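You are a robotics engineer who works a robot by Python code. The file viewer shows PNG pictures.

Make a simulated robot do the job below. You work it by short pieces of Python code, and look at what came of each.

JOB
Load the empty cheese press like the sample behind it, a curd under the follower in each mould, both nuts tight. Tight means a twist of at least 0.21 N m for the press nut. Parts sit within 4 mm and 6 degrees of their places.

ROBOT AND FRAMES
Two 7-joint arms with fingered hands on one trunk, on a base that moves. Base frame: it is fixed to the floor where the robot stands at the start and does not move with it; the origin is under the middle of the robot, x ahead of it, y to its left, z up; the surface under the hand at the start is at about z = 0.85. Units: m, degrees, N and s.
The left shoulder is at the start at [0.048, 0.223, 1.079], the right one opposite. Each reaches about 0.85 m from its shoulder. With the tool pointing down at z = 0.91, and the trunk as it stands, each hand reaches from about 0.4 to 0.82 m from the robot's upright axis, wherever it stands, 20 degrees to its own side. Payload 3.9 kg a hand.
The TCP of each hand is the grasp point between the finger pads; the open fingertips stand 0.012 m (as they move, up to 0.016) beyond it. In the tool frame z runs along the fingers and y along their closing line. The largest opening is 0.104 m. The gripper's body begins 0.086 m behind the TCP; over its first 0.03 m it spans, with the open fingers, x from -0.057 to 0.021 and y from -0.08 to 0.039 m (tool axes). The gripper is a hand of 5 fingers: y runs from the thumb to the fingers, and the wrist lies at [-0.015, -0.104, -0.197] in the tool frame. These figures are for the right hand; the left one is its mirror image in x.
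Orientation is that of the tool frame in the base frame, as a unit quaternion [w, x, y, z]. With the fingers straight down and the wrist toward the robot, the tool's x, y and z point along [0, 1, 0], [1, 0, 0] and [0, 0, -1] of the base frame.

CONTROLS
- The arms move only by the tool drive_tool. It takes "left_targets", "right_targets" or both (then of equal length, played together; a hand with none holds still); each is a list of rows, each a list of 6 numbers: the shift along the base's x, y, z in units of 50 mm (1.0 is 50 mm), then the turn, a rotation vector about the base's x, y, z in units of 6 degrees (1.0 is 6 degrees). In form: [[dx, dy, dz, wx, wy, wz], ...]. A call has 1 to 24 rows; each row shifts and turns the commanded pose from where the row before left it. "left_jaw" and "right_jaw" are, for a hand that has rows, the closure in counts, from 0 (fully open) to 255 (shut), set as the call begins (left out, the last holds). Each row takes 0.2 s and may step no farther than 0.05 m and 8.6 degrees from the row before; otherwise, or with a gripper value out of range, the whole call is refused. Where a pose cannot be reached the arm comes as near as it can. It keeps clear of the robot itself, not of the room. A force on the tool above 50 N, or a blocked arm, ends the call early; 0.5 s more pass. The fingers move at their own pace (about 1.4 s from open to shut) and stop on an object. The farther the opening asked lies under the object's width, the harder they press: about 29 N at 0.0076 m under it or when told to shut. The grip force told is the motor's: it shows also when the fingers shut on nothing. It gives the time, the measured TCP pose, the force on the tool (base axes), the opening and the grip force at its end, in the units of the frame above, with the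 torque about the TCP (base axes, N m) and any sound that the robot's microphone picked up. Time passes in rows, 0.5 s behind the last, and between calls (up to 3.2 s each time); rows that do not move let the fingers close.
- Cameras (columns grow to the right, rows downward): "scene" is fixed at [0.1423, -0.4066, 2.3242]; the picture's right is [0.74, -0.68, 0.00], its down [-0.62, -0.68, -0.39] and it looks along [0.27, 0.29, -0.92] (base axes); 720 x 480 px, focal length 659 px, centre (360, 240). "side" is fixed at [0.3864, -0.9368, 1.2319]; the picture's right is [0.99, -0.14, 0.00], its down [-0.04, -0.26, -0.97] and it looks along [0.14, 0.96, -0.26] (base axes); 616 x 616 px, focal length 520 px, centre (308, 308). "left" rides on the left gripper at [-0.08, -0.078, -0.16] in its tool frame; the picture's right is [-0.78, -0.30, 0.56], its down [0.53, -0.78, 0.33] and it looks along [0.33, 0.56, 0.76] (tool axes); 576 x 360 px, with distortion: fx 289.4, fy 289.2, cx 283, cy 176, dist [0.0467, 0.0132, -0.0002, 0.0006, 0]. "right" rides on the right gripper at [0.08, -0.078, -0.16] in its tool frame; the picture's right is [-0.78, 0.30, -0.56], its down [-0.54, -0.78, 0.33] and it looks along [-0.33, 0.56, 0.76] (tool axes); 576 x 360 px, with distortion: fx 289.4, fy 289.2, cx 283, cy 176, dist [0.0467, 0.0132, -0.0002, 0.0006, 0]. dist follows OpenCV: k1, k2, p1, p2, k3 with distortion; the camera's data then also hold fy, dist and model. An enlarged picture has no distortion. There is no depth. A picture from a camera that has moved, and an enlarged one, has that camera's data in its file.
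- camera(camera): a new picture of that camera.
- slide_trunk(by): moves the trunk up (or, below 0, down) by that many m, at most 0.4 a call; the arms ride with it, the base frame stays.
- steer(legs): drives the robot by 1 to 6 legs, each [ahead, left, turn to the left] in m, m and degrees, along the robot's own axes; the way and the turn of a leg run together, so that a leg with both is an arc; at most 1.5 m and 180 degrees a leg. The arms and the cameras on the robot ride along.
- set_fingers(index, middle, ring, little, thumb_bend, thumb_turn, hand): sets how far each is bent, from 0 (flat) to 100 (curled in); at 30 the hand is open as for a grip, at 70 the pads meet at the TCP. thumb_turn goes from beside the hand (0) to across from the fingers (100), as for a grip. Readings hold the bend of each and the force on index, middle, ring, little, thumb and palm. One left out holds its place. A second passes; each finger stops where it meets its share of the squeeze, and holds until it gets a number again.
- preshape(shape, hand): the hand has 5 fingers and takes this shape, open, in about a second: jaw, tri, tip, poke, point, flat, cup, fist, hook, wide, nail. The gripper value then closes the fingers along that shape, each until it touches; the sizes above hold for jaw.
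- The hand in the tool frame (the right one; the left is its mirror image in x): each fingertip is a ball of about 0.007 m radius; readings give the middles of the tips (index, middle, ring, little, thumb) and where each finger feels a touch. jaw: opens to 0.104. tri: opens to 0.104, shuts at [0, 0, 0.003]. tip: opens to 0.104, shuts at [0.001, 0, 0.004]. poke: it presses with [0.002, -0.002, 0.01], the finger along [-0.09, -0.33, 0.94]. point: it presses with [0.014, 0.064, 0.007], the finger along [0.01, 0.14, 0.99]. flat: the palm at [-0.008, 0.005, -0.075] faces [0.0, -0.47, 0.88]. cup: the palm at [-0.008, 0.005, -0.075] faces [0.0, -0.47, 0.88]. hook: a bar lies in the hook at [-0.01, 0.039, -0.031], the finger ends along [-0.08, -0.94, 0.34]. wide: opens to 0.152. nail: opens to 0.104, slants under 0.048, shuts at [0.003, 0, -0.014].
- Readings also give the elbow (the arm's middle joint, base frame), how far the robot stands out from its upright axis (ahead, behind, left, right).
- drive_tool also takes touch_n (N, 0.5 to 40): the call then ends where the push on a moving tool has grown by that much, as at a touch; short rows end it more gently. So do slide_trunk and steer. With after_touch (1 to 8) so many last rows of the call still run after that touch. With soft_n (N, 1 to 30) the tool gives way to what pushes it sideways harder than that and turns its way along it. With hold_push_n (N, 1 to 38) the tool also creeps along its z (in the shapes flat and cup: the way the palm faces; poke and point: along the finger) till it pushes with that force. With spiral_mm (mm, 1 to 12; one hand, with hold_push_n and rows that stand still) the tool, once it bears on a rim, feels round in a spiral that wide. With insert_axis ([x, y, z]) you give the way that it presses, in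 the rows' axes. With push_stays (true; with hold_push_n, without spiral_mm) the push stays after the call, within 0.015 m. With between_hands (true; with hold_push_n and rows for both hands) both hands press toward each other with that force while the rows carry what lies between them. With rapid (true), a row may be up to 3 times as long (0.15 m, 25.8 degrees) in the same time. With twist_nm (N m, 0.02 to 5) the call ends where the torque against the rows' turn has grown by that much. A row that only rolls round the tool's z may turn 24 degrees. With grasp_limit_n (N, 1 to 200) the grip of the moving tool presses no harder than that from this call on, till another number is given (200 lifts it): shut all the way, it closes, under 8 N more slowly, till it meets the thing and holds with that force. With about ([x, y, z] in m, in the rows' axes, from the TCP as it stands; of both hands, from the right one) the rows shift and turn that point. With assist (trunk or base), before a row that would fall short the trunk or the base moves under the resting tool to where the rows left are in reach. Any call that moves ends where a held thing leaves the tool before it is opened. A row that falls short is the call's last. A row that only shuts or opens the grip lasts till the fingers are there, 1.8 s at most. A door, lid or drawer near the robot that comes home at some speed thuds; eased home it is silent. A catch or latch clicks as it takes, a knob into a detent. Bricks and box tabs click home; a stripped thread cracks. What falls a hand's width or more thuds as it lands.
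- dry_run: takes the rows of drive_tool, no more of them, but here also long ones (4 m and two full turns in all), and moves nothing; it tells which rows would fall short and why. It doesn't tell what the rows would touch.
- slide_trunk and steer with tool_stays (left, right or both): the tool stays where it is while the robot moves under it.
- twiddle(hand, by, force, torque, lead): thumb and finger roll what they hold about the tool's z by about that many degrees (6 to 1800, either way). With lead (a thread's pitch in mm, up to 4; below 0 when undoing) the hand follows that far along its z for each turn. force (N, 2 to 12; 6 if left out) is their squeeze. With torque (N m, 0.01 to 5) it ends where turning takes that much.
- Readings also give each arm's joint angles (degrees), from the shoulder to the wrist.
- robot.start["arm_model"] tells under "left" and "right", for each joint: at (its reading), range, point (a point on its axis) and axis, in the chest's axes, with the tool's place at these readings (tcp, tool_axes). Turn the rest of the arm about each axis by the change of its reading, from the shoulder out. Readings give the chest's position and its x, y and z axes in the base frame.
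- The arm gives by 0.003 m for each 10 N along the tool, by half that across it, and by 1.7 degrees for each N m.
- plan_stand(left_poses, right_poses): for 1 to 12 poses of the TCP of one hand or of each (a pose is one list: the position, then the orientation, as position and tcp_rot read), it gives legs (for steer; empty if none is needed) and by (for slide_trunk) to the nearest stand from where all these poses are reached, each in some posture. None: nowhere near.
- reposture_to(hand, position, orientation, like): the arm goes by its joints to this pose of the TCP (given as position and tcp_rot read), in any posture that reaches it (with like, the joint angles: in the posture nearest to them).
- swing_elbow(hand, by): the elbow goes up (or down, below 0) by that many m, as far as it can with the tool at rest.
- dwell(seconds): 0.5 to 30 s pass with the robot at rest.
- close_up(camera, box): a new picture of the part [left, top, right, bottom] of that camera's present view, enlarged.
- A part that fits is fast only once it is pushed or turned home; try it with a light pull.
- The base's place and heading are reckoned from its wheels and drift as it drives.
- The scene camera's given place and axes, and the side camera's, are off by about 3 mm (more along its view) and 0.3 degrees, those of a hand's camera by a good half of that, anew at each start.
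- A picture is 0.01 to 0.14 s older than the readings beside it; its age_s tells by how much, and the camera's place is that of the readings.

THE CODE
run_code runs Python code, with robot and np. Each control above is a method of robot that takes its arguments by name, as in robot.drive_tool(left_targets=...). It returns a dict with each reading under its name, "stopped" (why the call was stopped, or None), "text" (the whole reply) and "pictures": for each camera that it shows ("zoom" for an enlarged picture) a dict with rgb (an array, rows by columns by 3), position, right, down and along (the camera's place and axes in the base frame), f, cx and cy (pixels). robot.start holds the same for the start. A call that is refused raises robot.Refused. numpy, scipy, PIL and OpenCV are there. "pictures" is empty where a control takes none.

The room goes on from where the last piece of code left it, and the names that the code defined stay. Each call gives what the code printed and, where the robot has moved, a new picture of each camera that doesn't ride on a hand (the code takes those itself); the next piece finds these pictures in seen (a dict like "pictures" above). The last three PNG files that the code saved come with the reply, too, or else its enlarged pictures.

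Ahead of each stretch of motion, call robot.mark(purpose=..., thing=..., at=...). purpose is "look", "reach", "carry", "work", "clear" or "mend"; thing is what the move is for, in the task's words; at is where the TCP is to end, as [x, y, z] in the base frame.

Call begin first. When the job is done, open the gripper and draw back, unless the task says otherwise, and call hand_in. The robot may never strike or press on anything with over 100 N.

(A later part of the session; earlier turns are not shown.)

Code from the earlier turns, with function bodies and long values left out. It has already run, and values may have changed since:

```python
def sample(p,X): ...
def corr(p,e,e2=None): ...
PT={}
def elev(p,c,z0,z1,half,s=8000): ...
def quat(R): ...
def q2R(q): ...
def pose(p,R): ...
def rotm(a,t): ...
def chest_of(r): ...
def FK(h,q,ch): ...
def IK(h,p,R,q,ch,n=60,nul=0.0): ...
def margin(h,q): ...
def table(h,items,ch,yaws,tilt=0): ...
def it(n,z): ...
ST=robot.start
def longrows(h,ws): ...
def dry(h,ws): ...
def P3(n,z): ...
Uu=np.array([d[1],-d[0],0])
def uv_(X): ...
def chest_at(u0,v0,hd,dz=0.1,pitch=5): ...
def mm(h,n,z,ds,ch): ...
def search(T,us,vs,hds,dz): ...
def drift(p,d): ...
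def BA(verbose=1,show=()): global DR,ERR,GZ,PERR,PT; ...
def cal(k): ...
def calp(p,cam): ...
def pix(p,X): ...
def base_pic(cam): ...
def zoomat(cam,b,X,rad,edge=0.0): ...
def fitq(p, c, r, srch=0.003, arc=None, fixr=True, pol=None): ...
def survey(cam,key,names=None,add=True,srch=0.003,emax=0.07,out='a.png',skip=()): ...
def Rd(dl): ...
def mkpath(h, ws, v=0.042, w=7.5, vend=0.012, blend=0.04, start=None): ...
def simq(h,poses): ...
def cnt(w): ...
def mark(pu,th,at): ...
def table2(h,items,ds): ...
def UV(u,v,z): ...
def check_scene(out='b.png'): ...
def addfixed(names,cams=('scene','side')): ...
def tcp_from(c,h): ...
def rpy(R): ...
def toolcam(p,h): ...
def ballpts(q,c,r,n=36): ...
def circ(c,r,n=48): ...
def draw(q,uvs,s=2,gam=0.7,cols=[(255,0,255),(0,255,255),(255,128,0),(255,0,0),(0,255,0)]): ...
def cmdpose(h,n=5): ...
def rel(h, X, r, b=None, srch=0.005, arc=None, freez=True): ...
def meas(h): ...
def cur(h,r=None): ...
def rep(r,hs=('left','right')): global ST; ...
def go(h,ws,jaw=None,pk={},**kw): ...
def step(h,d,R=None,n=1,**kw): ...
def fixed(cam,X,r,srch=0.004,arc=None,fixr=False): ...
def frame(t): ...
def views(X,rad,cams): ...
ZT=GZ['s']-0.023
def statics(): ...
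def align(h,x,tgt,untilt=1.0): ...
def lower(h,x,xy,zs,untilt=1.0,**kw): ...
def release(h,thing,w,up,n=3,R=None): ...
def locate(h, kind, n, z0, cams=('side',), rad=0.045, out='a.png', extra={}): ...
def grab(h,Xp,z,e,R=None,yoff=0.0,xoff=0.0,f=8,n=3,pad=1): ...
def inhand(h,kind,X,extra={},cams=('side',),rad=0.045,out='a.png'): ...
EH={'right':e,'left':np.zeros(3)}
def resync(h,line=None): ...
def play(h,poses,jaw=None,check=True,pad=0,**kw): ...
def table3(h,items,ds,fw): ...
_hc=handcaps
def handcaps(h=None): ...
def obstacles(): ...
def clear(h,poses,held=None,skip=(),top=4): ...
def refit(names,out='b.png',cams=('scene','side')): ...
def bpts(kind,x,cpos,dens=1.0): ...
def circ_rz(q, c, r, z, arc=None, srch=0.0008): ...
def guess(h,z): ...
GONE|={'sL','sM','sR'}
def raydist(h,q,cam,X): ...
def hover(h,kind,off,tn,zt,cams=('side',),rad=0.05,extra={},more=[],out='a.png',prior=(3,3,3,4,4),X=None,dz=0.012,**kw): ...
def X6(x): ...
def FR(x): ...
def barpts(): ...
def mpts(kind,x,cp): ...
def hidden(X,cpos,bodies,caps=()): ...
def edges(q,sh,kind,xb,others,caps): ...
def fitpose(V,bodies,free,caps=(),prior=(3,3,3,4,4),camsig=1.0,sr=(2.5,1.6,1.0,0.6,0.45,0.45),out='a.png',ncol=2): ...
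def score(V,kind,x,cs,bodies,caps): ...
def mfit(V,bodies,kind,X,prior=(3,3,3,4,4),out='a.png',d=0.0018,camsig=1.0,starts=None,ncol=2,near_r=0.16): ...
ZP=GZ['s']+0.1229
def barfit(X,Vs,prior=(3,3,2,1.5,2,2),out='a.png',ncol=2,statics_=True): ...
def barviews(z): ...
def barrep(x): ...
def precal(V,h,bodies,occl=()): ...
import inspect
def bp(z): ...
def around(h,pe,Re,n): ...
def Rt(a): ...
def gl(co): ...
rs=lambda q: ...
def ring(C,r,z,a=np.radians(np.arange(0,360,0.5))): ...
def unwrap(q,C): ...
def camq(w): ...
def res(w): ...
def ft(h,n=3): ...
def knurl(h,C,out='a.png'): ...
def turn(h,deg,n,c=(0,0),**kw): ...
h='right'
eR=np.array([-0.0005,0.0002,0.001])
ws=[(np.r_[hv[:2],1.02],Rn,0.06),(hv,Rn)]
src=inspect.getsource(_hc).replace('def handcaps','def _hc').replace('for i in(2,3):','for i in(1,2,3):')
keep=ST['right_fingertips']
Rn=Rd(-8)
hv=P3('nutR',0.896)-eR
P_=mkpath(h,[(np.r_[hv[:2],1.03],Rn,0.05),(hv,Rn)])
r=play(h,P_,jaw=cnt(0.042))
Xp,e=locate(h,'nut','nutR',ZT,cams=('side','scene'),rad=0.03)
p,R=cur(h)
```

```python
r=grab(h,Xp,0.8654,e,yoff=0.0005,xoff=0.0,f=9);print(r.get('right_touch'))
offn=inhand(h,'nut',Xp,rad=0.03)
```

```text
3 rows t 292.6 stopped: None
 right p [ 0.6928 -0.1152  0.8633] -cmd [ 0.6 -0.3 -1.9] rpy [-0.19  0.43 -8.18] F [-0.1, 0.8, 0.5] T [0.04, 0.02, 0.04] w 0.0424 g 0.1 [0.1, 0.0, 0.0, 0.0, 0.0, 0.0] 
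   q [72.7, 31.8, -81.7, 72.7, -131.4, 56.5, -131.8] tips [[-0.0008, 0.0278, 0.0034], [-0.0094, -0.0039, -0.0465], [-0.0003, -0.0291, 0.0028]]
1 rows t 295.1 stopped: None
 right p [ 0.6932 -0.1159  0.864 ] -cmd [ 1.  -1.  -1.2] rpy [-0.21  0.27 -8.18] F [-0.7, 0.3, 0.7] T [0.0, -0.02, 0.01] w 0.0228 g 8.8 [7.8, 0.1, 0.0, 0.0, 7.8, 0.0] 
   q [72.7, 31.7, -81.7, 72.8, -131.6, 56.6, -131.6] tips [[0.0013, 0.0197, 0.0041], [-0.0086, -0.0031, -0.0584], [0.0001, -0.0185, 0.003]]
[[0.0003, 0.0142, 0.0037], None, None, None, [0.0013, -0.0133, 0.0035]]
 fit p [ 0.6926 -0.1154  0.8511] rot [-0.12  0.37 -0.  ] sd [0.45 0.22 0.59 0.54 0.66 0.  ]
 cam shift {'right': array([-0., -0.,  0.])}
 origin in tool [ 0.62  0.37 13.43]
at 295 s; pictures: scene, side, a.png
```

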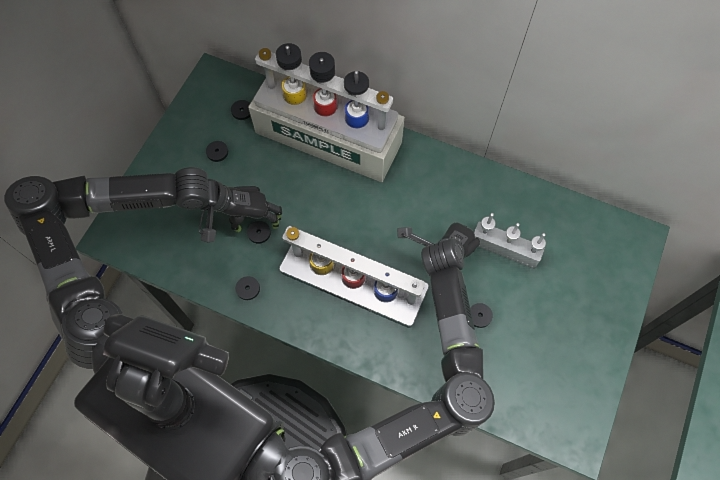

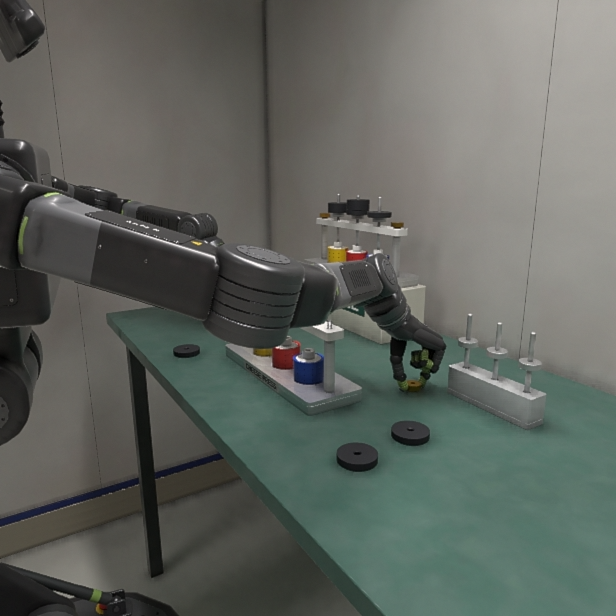

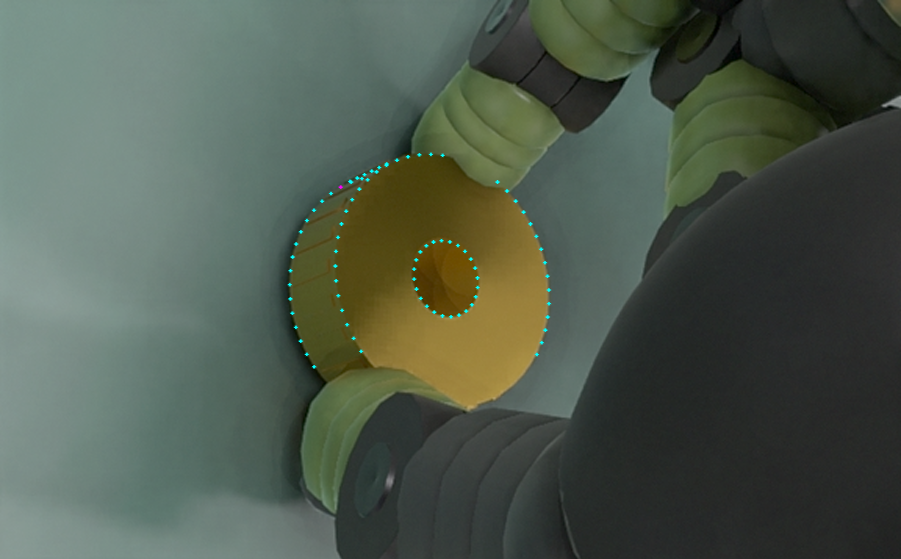

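```python
GONE.add('nutR');EH[h]=e.copy();p,R=cur(h);Rg=Rd(8)
tg=P3('postR',ZP+0.005)-Rg@offn-np.array([-0.0004,0.0,0.0007])
ws=[(p+[0,0,0.07]-0.004*Uu,R,0.05),(tg+0.07*Uu+[0,0,0.02],Rd(3),0.05),(tg+[0,0,0.018],Rg,0.018),(tg,Rg)]
P_=mkpath(h,ws,vend=0.008);c=clear(h,P_,held=([0,0,0],[0,0,0.0133],0.014),top=5);print(len(P_))
assert c>0.004
mark('carry','right nut',tg-[0,0,0.014])
r=play(h,P_)
x=hover(h,'nut',offn,PT['postR'],ZP,cams=('side','scene'),rad=0.028,dz=0.002)
```

```text
clearance [('postRs', 4, 'held', 9), ('bar', 19, 'held', 9), ('rack', 25, 'hand', 0), ('pl1c', 26, 'hand', 0), ('postR', 33, 'held', 9)] margins ((27, 4), np.float64(0.0001))
10
10 rows t 297.5 stopped: None
 right p [ 0.5356 -0.1449  1.0146] -cmd [-0.6  0.2 -0.8] rpy [-0.17  0.3   7.31] F [0.9, -1.2, -1.2] T [-0.03, -0.02, 0.0] w 0.023 g 9.4 [7.7, 0.0, 0.1, 0.0, 7.6, 0.1] 
   q [82.9, 53.2, -75.4, 116.8, -117.7, 73.3, -132.8] tips [[0.0013, 0.0197, 0.0041], [-0.0081, -0.0019, -0.0594], [0.0001, -0.0185, 0.003]]
 scores [1.27, 1.27, 1.27, 1.27, 0.93, 0.89, 0.81, 0.66, 0.59]
 fit p [ 0.5355 -0.1439  1.0025] rot [-0.05  0.96 -0.  ] sd [0.1  0.09 0.04 0.23 0.33 0.  ]
 cam shift {'right': array([ 0.23, -0.2 ,  1.29])}
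 origin - target [-0.36  0.44  4.82] in tool [ 0.8  0.4 13.8] e [-0.7  0.3  0.9]
at 298 s; pictures: scene, side, a.png
```

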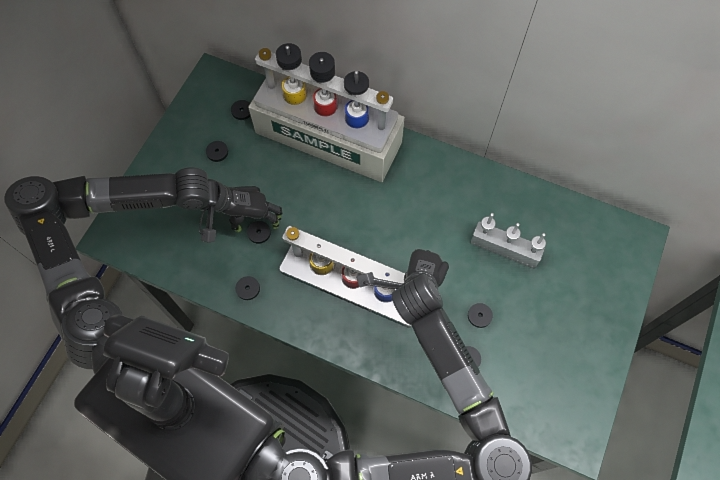

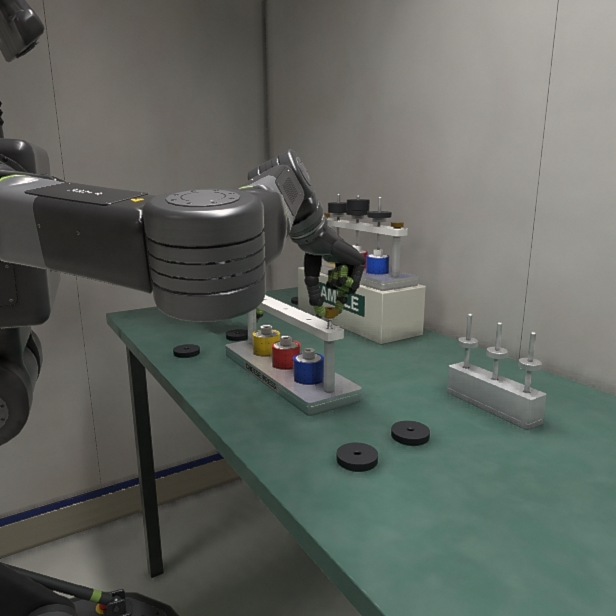

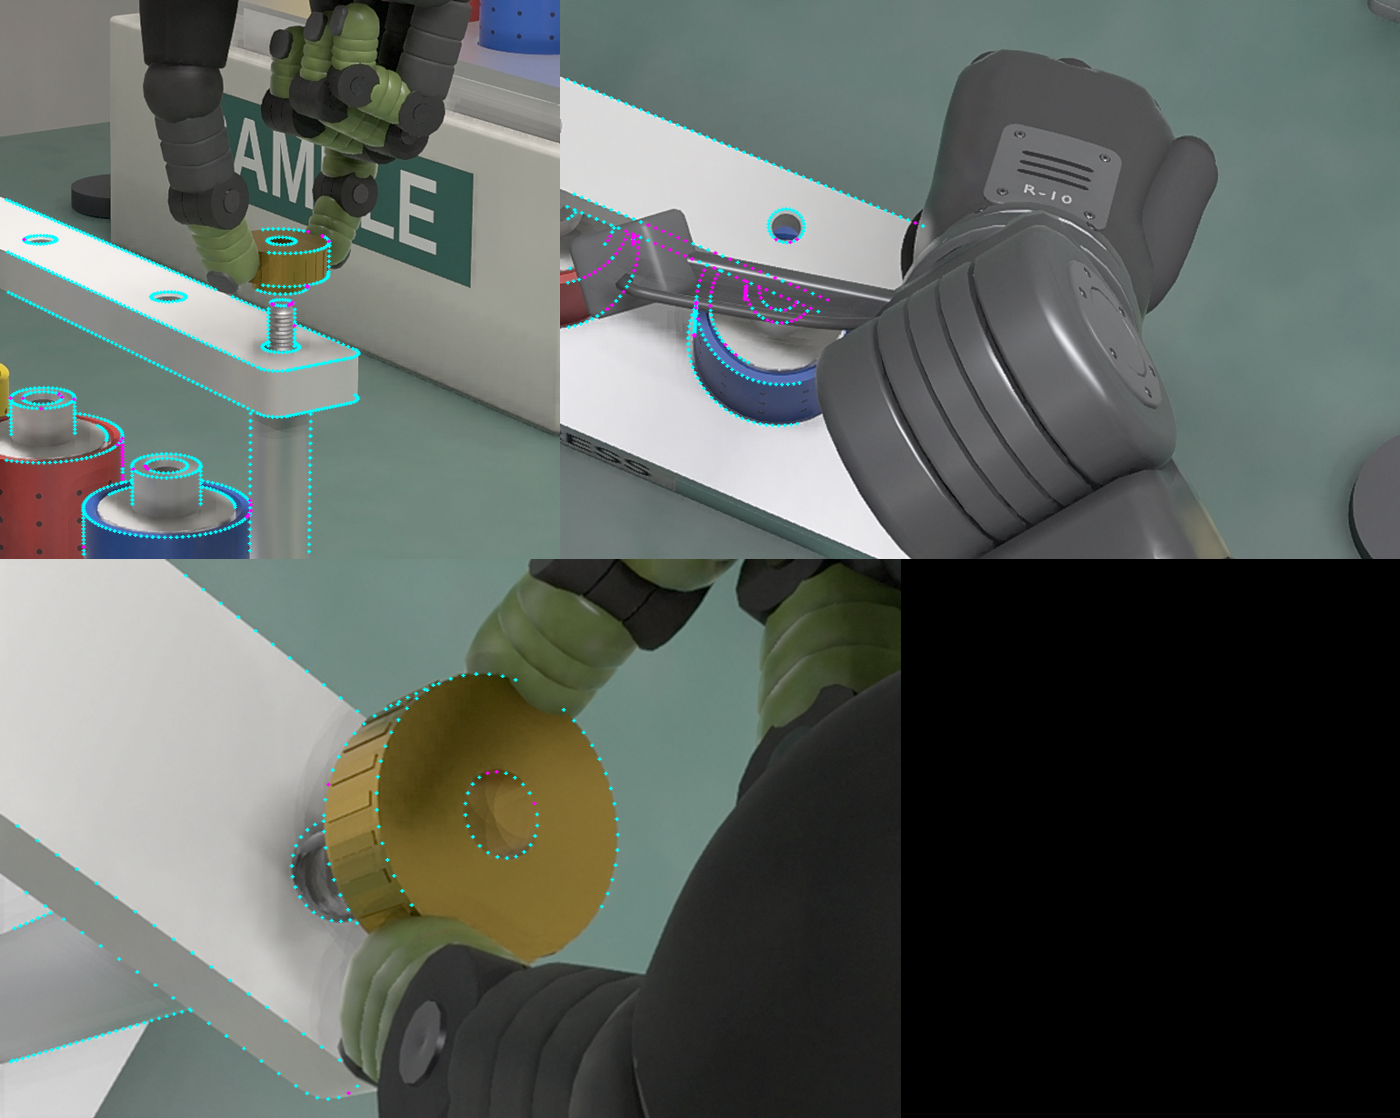

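```python
r=lower(h,x,PT['postR'],[ZP+0.002,ZP,ZP-0.002,ZP-0.0045,ZP-0.007,ZP-0.0085,ZP-0.010,ZP-0.0112],untilt=0.7,touch_n=2)
x=hover(h,'nut',offn,PT['postR'],0.9837,cams=('side',),rad=0.028,dz=0.002)
```

```text
8 rows t 299.7 stopped: stopped in row 8 (right hand): the force on the tool changed by as much as was asked; the commanded pose now lies on the row's line, as far along as the tool got
  > stopped in row 8 (right hand): the force on the tool changed by as much as was asked; the commanded pose now lies on the row's line, as far along as the tool got
 right p [ 0.5375 -0.1455  1.0005] -cmd [1.1 0.1 1.1] rpy [-0.34 -0.33  7.31] F [0.3, 0.5, 0.6] T [0.0, 0.0, 0.0] w 0.0228 g 9.0 [8.2, 0.0, 0.1, 0.1, 7.7, 0.0] 
   q [81.2, 53.6, -76.2, 117.4, -120.3, 71.8, -132.1] tips [[0.0013, 0.0197, 0.0041], [-0.0081, -0.0019, -0.0594], [0.0001, -0.0185, 0.003]]
  resync on line right dry [ 0.5367 -0.1462  1.001 ] -> [ 0.5364 -0.1456  1.001 ]
 scores [1.29, 1.29, 1.28, 1.28, 1.27, 1.27, 1.27, 1.02, 0.84]
 fit p [ 0.5358 -0.1444  0.9886] rot [-0.07  0.06 -0.  ] sd [0.1  0.08 0.04 0.23 0.33 0.  ]
 cam shift {'right': array([-0.37,  0.66,  0.29])}
 origin - target [-0.02 -0.04  4.89] in tool [ 0.9  0.4 13.7] e [-0.7  0.2  1.3]
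at 300 s; pictures: scene, side, a.png
```

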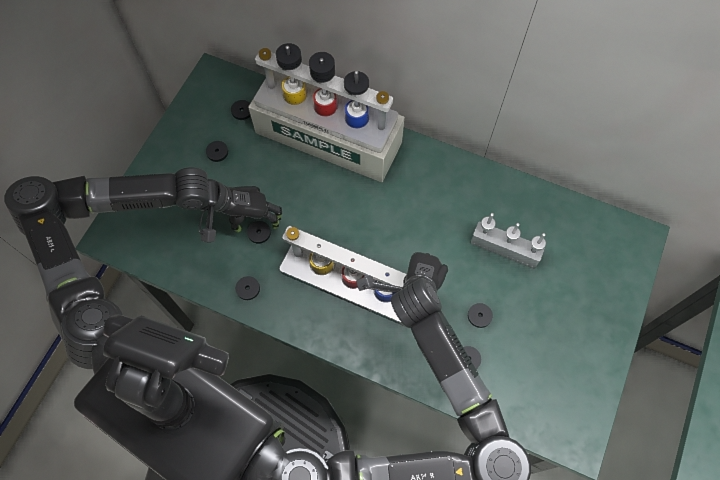

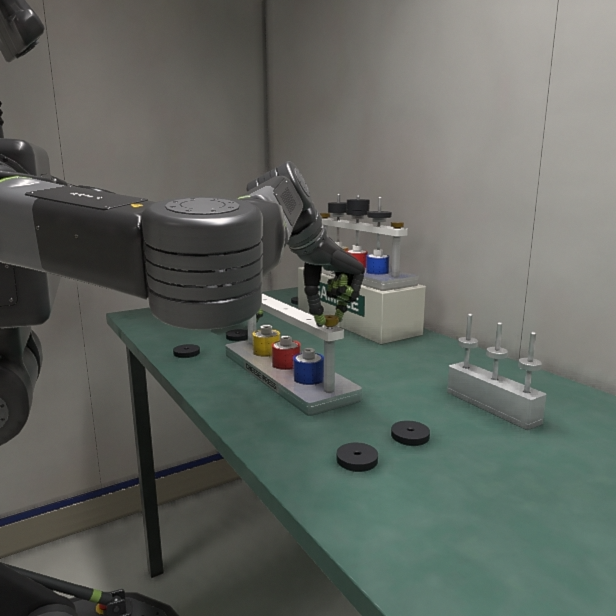

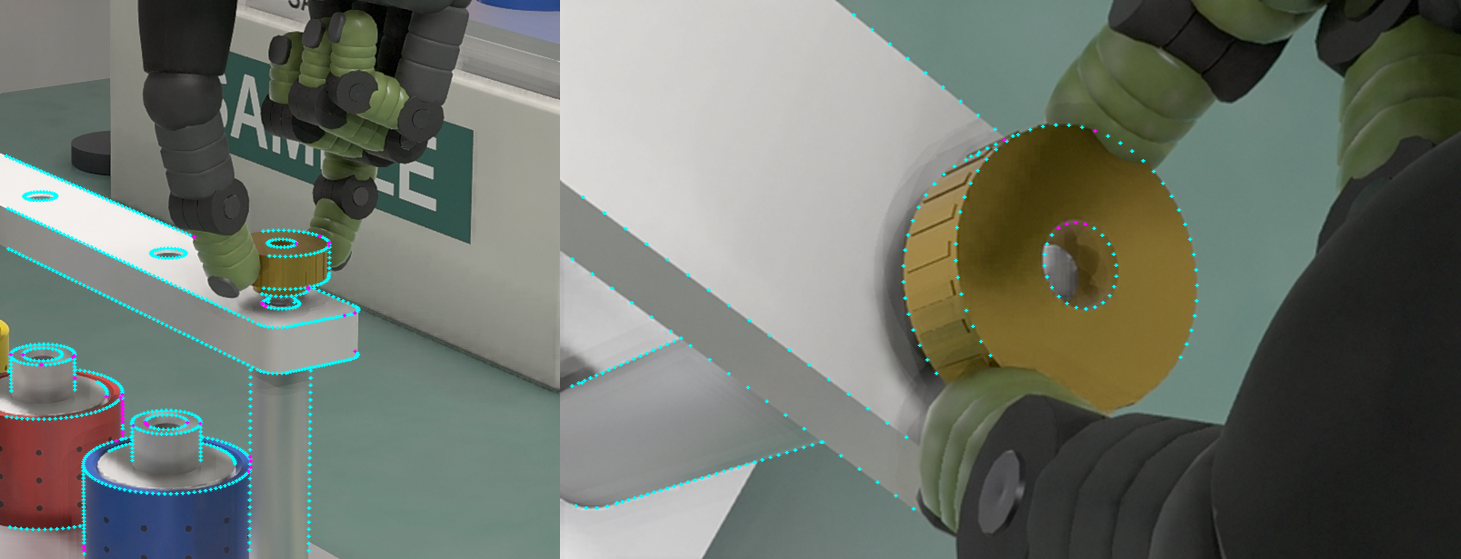

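```python
NCR=P3('postR',0.9835)
mark('work','right nut',cur(h)[0]-[0,0,0.005])
r=robot.twiddle(hand='right',by=1000,lead=1.55);rep(r,['right']);resync(h)
x=hover(h,'nut',offn,PT['postR'],0.9835,cams=('side',),rad=0.028,dz=0.002,X=P3('postR',0.9845))
```

```text
t 347.4 stopped: None
  > fingers rolled: 1003.0
  > strokes: 24
 right p [ 0.5368 -0.146   0.9963] -cmd [ 0.4 -0.4 -4.7] rpy [-0.34 -0.33  7.31] F [0.1, 0.3, 0.2] T [0.02, 0.01, 0.02] w 0.0275 g 0.1 [0.0, 0.0, 0.0, 0.0, 0.0, 0.1] 
   q [80.6, 53.6, -76.4, 117.4, -120.9, 71.4, -131.9] tips [[0.0075, 0.0223, 0.0039], [-0.0081, -0.0026, -0.0526], [-0.0063, -0.0211, 0.0032]]
  resync right dry [ 0.5369 -0.1463  0.9963] read [ 0.5368 -0.146   0.9963] cam [ 0.535  -0.1465  0.9967]
 scores [1.38, 1.37, 1.37, 1.37, 1.37, 1.37, 1.37, 0.85, 0.71]
 fit p [ 0.5358 -0.1445  0.9839] rot [-0.13  0.24 -0.  ] sd [0.08 0.07 0.05 0.23 0.28 0.  ]
 cam shift {'right': array([0.36, 0.61, 1.04])}
 origin - target [-0.03 -0.06  0.42] in tool [ 1.   1.  13.8] e [-1.5  0.5  1.5]
at 347 s; pictures: scene, side, a.png
```

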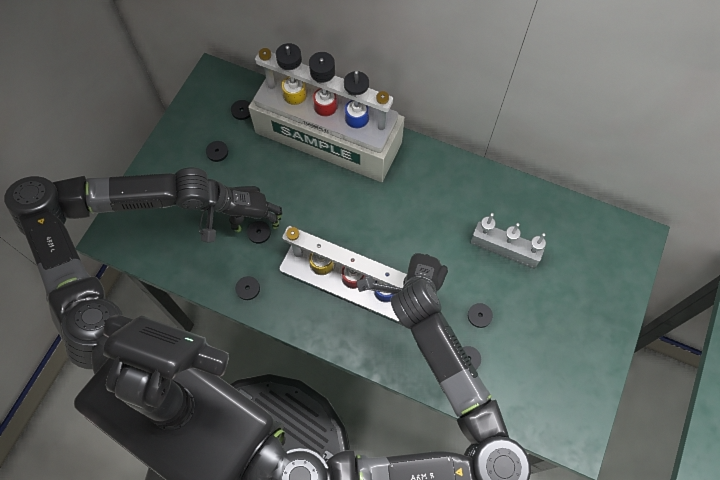

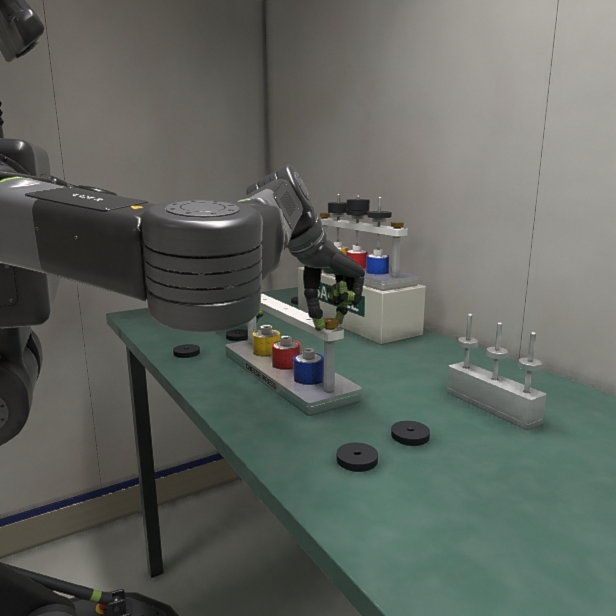

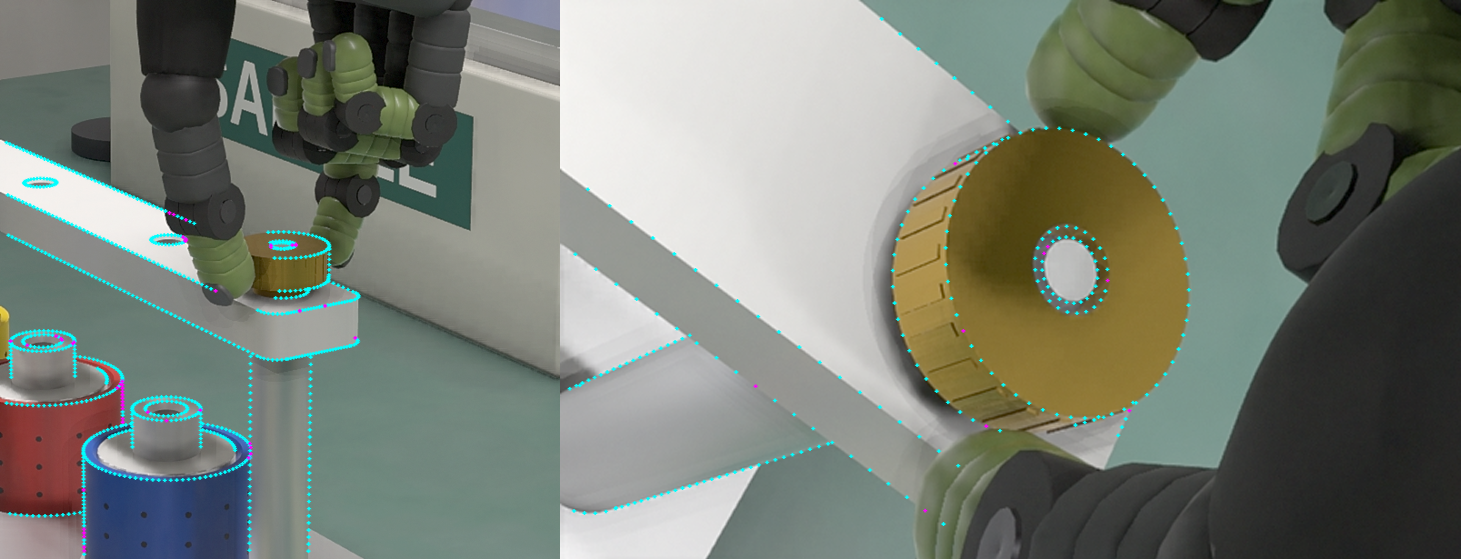

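```python
r=robot.twiddle(hand='right',by=200,lead=0.6,force=9);rep(r,['right']);resync(h)
x=hover(h,'nut',offn,PT['postR'],0.9835,cams=('side',),rad=0.028,dz=0.002,X=NCR,out='c.png')
K6=knurl('right',NCR)
```

```text
t 360.4 stopped: it turns too hard, or the strokes slip, at about 0.20 N m
  > fingers rolled: 181.0
  > strokes: 5
  > stopped: it turns too hard, or the strokes slip, at about 0.20 N m
 right p [ 0.537  -0.1459  0.9964] -cmd [0.1 0.4 0.1] rpy [-0.34 -0.33  7.31] F [-0.2, 0.7, -0.2] T [-0.01, 0.01, -0.01] w 0.0293 g 0.1 [0.0, 0.0, 0.0, 0.0, 0.0, 0.1] 
   q [80.7, 53.6, -76.4, 117.4, -120.9, 71.4, -131.9] tips [[0.0038, 0.0238, 0.0047], [-0.0075, -0.0027, -0.0506], [-0.0032, -0.0215, 0.0037]]
  resync right dry [ 0.5369 -0.1463  0.9964] read [ 0.537  -0.1459  0.9964] cam [ 0.5351 -0.1464  0.9968]
 scores [1.38, 1.38, 1.37, 1.37, 1.37, 1.37, 1.37, 1.01, 0.92]
 fit p [ 0.5359 -0.1445  0.9836] rot [-0.06  0.25  0.  ] sd [0.08 0.07 0.04 0.22 0.28 0.  ]
 cam shift {'right': array([0.51, 0.67, 0.96])}
 origin - target [ 0.07 -0.06  0.07] in tool [ 1.1  0.8 14.2] e [-1.3  0.6  1.3]
 precal right [0.6 0.6 0.6]
 fit p [ 0.5358 -0.1444  0.9835] rot [-0.  0.  0.] sd [0.01 0.01 0.01 0.01 0.01 0.  ]
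 cam shift {'right': array([0.02, 0.18, 0.05])}
 nut in tool [ 1.1  0.7 14. ] e [-1.2  0.7  1. ]
at 360 s; pictures: scene, side, c.png, b.png, a.png
```

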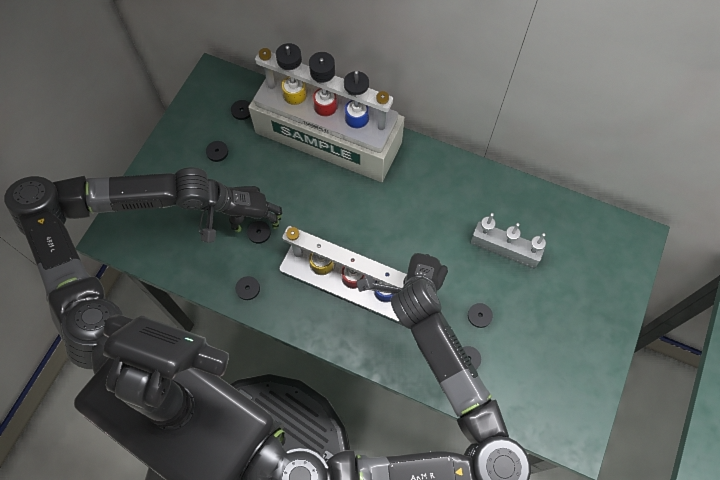

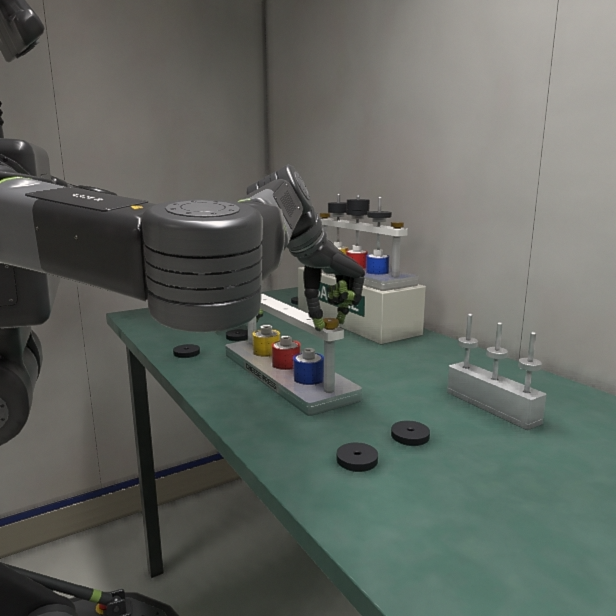

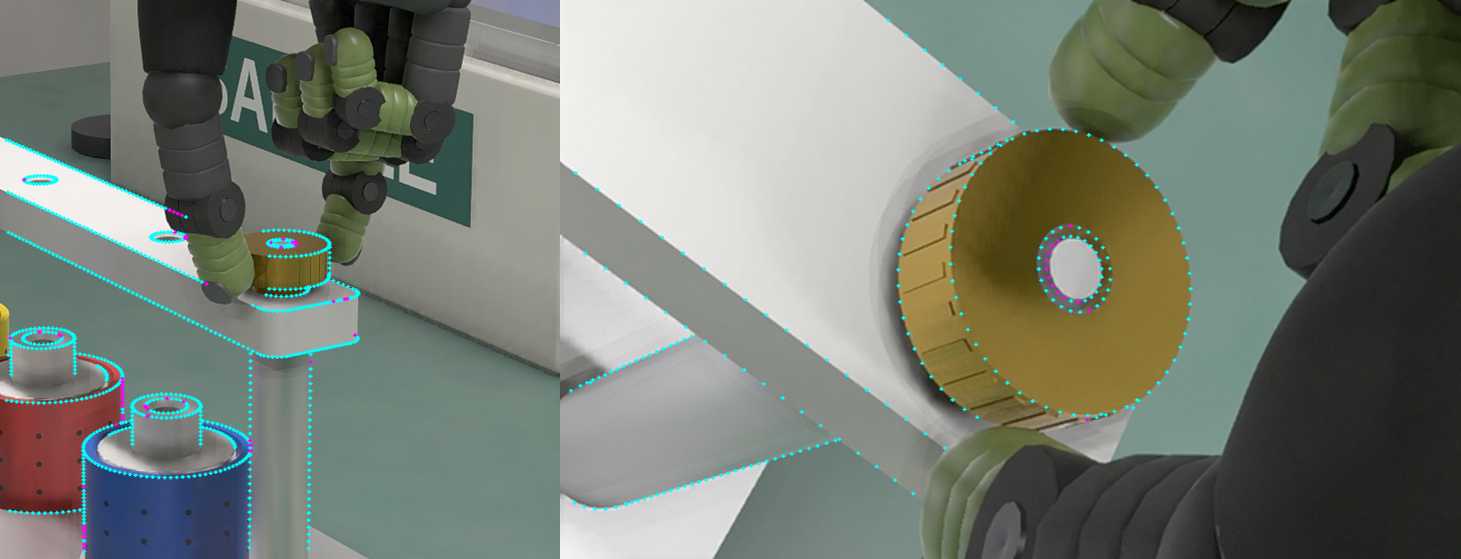

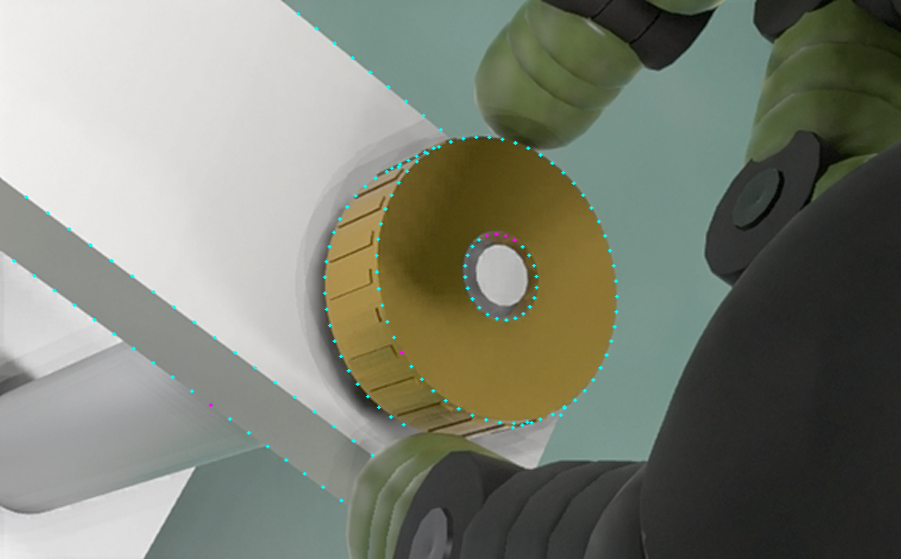

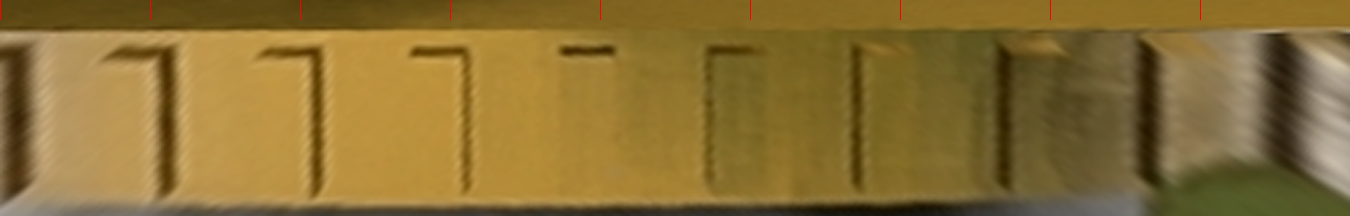

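```python
p,R=cur(h);Rg=Rd(12);eR=np.array([-0.0012,0.0006,0.0011])
t_=NCR-Rg@np.array([-0.0013,0.0013,0.0138])-eR
mark('work','right nut',t_)
r=play(h,[(p+[0,0,0.008],R),(t_+[0,0,0.02],Rd(10)),(t_+[0,0,0.025],Rg)],jaw=cnt(0.05))
r=robot.preshape(shape='tri',hand='right');rep(r,['right'])
r=play(h,[(t_+[0,0,0.025*(1-a)],Rg) for a in(.3,.65,.9,1)],jaw=cnt(0.040))
K6=knurl('right',NCR)
```

```text
3 rows t 361.6 stopped: None
 right p [ 0.5343 -0.1447  1.0203] -cmd [-0.9 -0.  -0.9] rpy [-0.05 -0.15 12.03] F [-0.5, 0.9, 0.1] T [0.04, 0.0, 0.0] w 0.0473 g 0.0 [0.0, 0.0, 0.0, 0.0, 0.1, 0.1] 
   q [83.1, 54.1, -74.5, 116.4, -114.5, 71.2, -138.7] tips [[0.0004, 0.0318, 0.0036], [-0.0077, -0.0039, -0.049], [0.0002, -0.0329, 0.0028]]
t 362.5 stopped: None
 right p [ 0.5359 -0.1443  1.0207] -cmd [ 0.7  0.4 -0.5] rpy [-0.05 -0.15 12.03] F [0.2, -0.2, -1.1] T [0.0, 0.0, 0.03] w 0.0946 g 0.0 [0.0, 0.0, 0.0, 0.1, 0.1, 0.0] 
   q [83.1, 54.0, -74.5, 116.2, -114.5, 71.2, -138.7] tips [[0.0089, 0.0536, 0.0048], [-0.0092, 0.0509, 0.0049], [0.0005, -0.0589, 0.0021]]
4 rows t 364.5 stopped: None
 right p [ 0.5351 -0.1458  0.9969] -cmd [-0.1 -1.1  0.7] rpy [-0.05 -0.15 12.03] F [0.9, -0.2, 0.2] T [-0.01, 0.03, 0.02] w 0.0446 g 1.3 [0.1, 0.0, 0.0, 0.0, 0.0, 0.0] 
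   q [80.2, 54.3, -75.8, 116.4, -117.7, 68.7, -138.0] tips [[0.0088, 0.029, 0.0034], [-0.0088, 0.0283, 0.0046], [-0.0002, -0.0302, 0.0034]]
 precal right [ 0.  -0.6  1.2]
 fit p [ 0.5358 -0.1444  0.9835] rot [0. 0. 0.] sd [0.01 0.01 0.01 0.01 0.01 0.  ]
 cam shift {'right': array([-0.46,  0.33,  0.81])}
 nut in tool [-0.6  1.  14.1] e [-0.6  0.2  1.4]
at 365 s; pictures: scene, side, b.png, a.png
```

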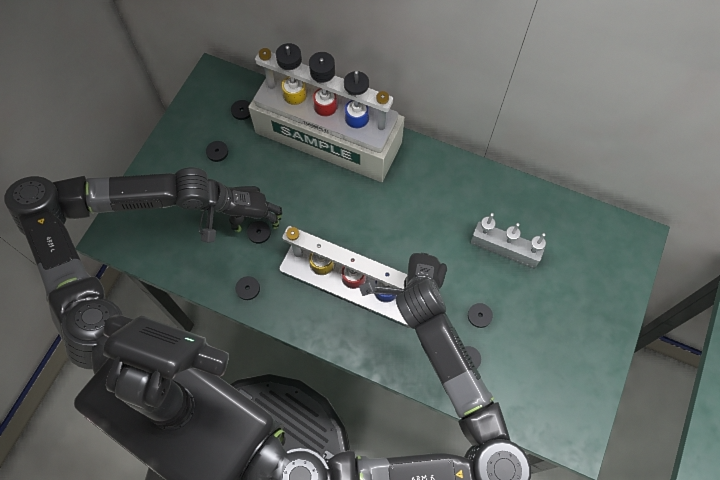

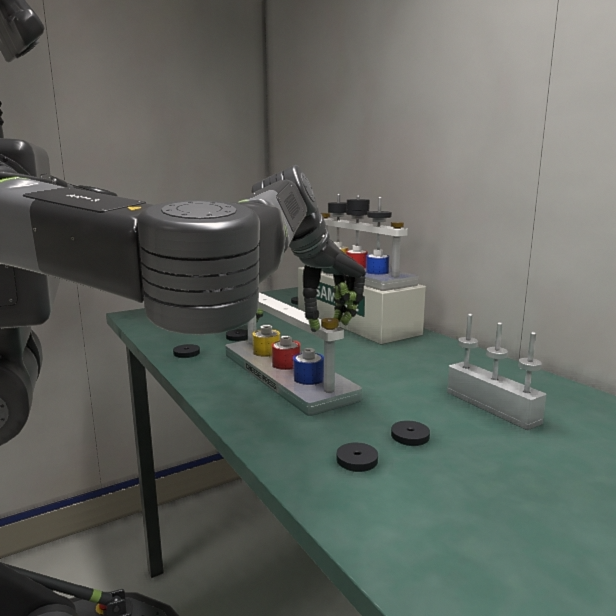

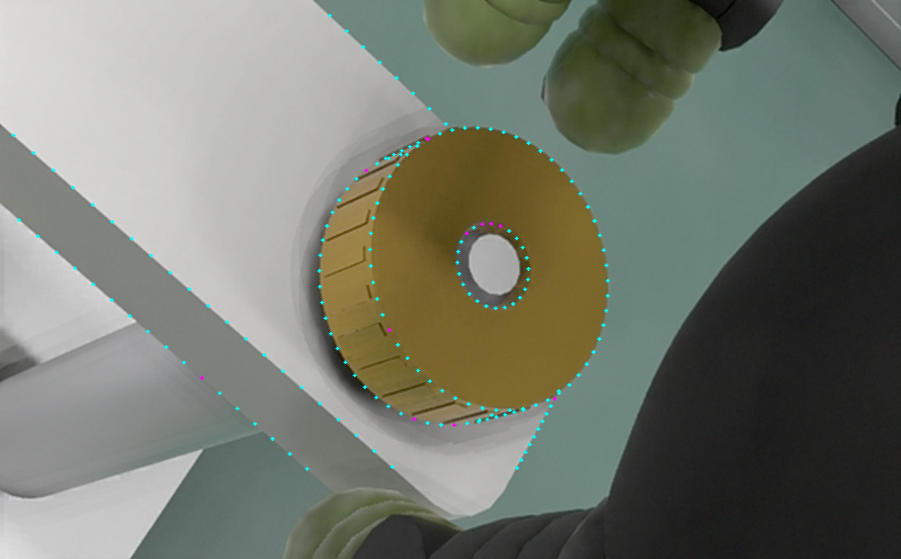

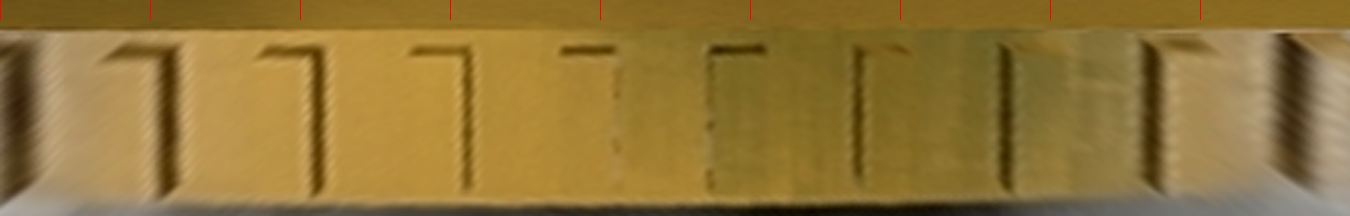

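```python
r=play(h,[],jaw=255,grasp_limit_n=200,pad=1);print(r.get('right_touch'))
r=turn(h,36,16,c=(-0.6,2.8),twist_nm=0.32);print(r.get('right_touch'))
K7=knurl('right',NCR)
```

```text
1 rows t 366.3 stopped: None
 right p [ 0.535  -0.1456  0.9966] -cmd [-0.2 -0.9  0.4] rpy [-0.05 -0.15 12.13] F [0.1, 0.3, -0.5] T [-0.01, -0.01, 0.05] w 0.018 g 29.1 [14.1, 15.2, 0.1, 0.0, 27.1, 0.0] 
   q [80.2, 54.3, -75.8, 116.5, -117.7, 68.6, -138.1] tips [[0.0082, 0.0161, 0.0042], [-0.009, 0.0168, 0.004], [-0.0013, -0.0172, 0.0026]]
[[0.0059, 0.0122, 0.0043], [-0.0078, 0.013, 0.0037], None, None, [-0.0006, -0.0115, 0.0013]]
16 rows t 369.9 stopped: None
 right p [ 0.5436 -0.1425  1.0004] -cmd [8.5 0.4 4.2] rpy [  0.41  -0.73 -23.94] F [17.8, 3.6, 4.9] T [0.03, -0.08, 0.11] w 0.0056 g 28.8 [0.1, 10.7, 0.0, 0.0, 0.0, 0.0] 
   q [81.4, 44.9, -76.9, 118.1, -131.5, 93.9, -98.1] tips [[0.0012, 0.0122, 0.0035], [-0.0096, 0.01, 0.0037], [0.0075, 0.0081, -0.0035]]
[None, [-0.0076, 0.0055, 0.0041], None, None, None]
 precal right [-0.6  1.8  0.6]
 fit p [ 0.5358 -0.1444  0.9835] rot [-0.  0.  0.] sd [0.01 0.01 0.01 0.01 0.01 0.  ]
 cam shift {'right': array([-0.31,  0.35,  0.87])}
 nut in tool [-1.6 -6.3 17.6] e [ 6.9 -0.   5. ]
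at 370 s; pictures: scene, side, b.png, a.png
```

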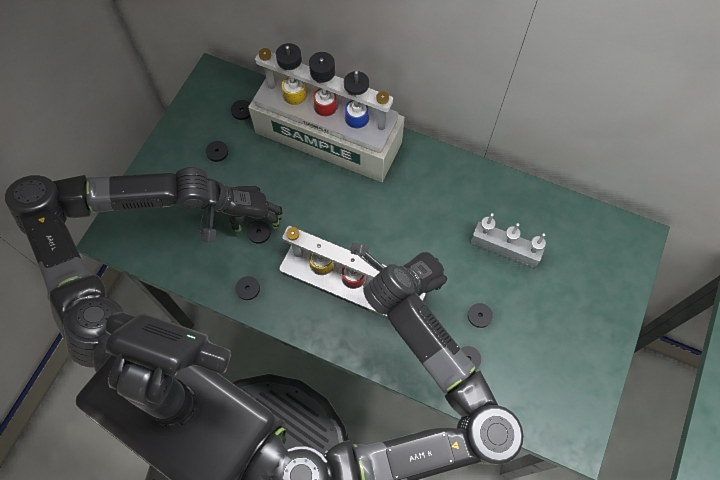

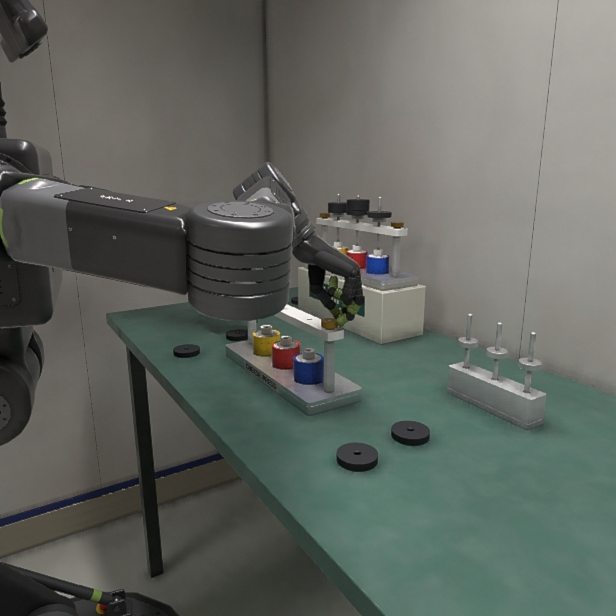

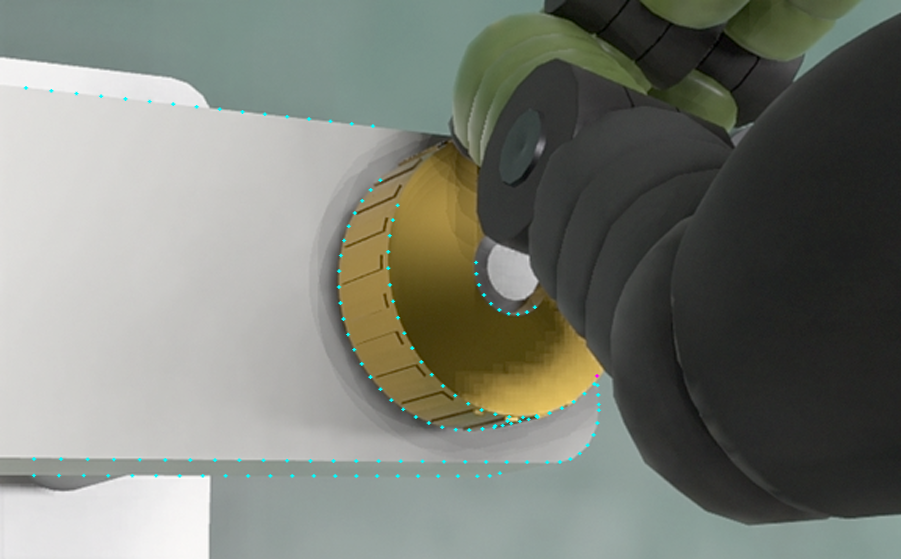

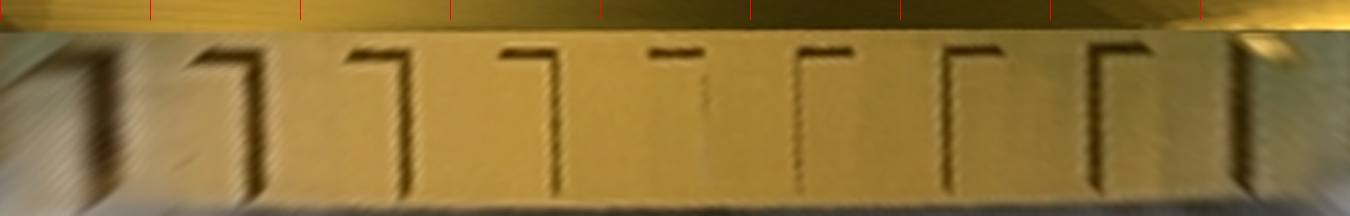

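```python
p,R=cur(h);Rg=Rd(12);eR=np.array([-0.0006,0.0002,0.0013])
t_=NCR-Rg@np.array([-0.0008,0.0008,0.0126])-eR
mark('mend','right nut',t_)
P_=[(p+[0.003,0,0.010],R),(p+[0.002,0,0.016],R)]
P_+=[(t_+[0,0,z],Rd(d_)) for z,d_ in[(0.018,-18),(0.018,-10),(0.015,-2),(0.010,6),(0.005,11),(0.0015,12),(0,12)]]
r=play(h,P_,jaw=cnt(0.048))
K7=knurl('right',NCR)
```

```text
9 rows t 371.9 stopped: None
 right p [ 0.5337 -0.1457  0.9949] -cmd [-1.6 -1.3  0.1] rpy [-0.21  0.15 12.39] F [0.6, 0.6, -0.6] T [-0.01, 0.02, 0.02] w 0.0477 g 0.0 [0.0, 0.1, 0.0, 0.0, 0.0, 0.0] 
   q [79.5, 54.2, -74.9, 116.3, -117.7, 69.2, -138.7] tips [[0.0093, 0.031, 0.0037], [-0.0076, 0.0312, 0.0039], [-0.0001, -0.0327, 0.0026]]
 precal right [-0.6  0.   1.2]
 fit p [ 0.5358 -0.1444  0.9835] rot [ 0.  0. -0.] sd [0.01 0.01 0.01 0.01 0.01 0.  ]
 cam shift {'right': array([ 0.52, -0.2 , -0.73])}
 nut in tool [-0.2  1.4 13.6] e [-0.8 -0.6  2.3]
at 372 s; pictures: scene, side, b.png, a.png
```

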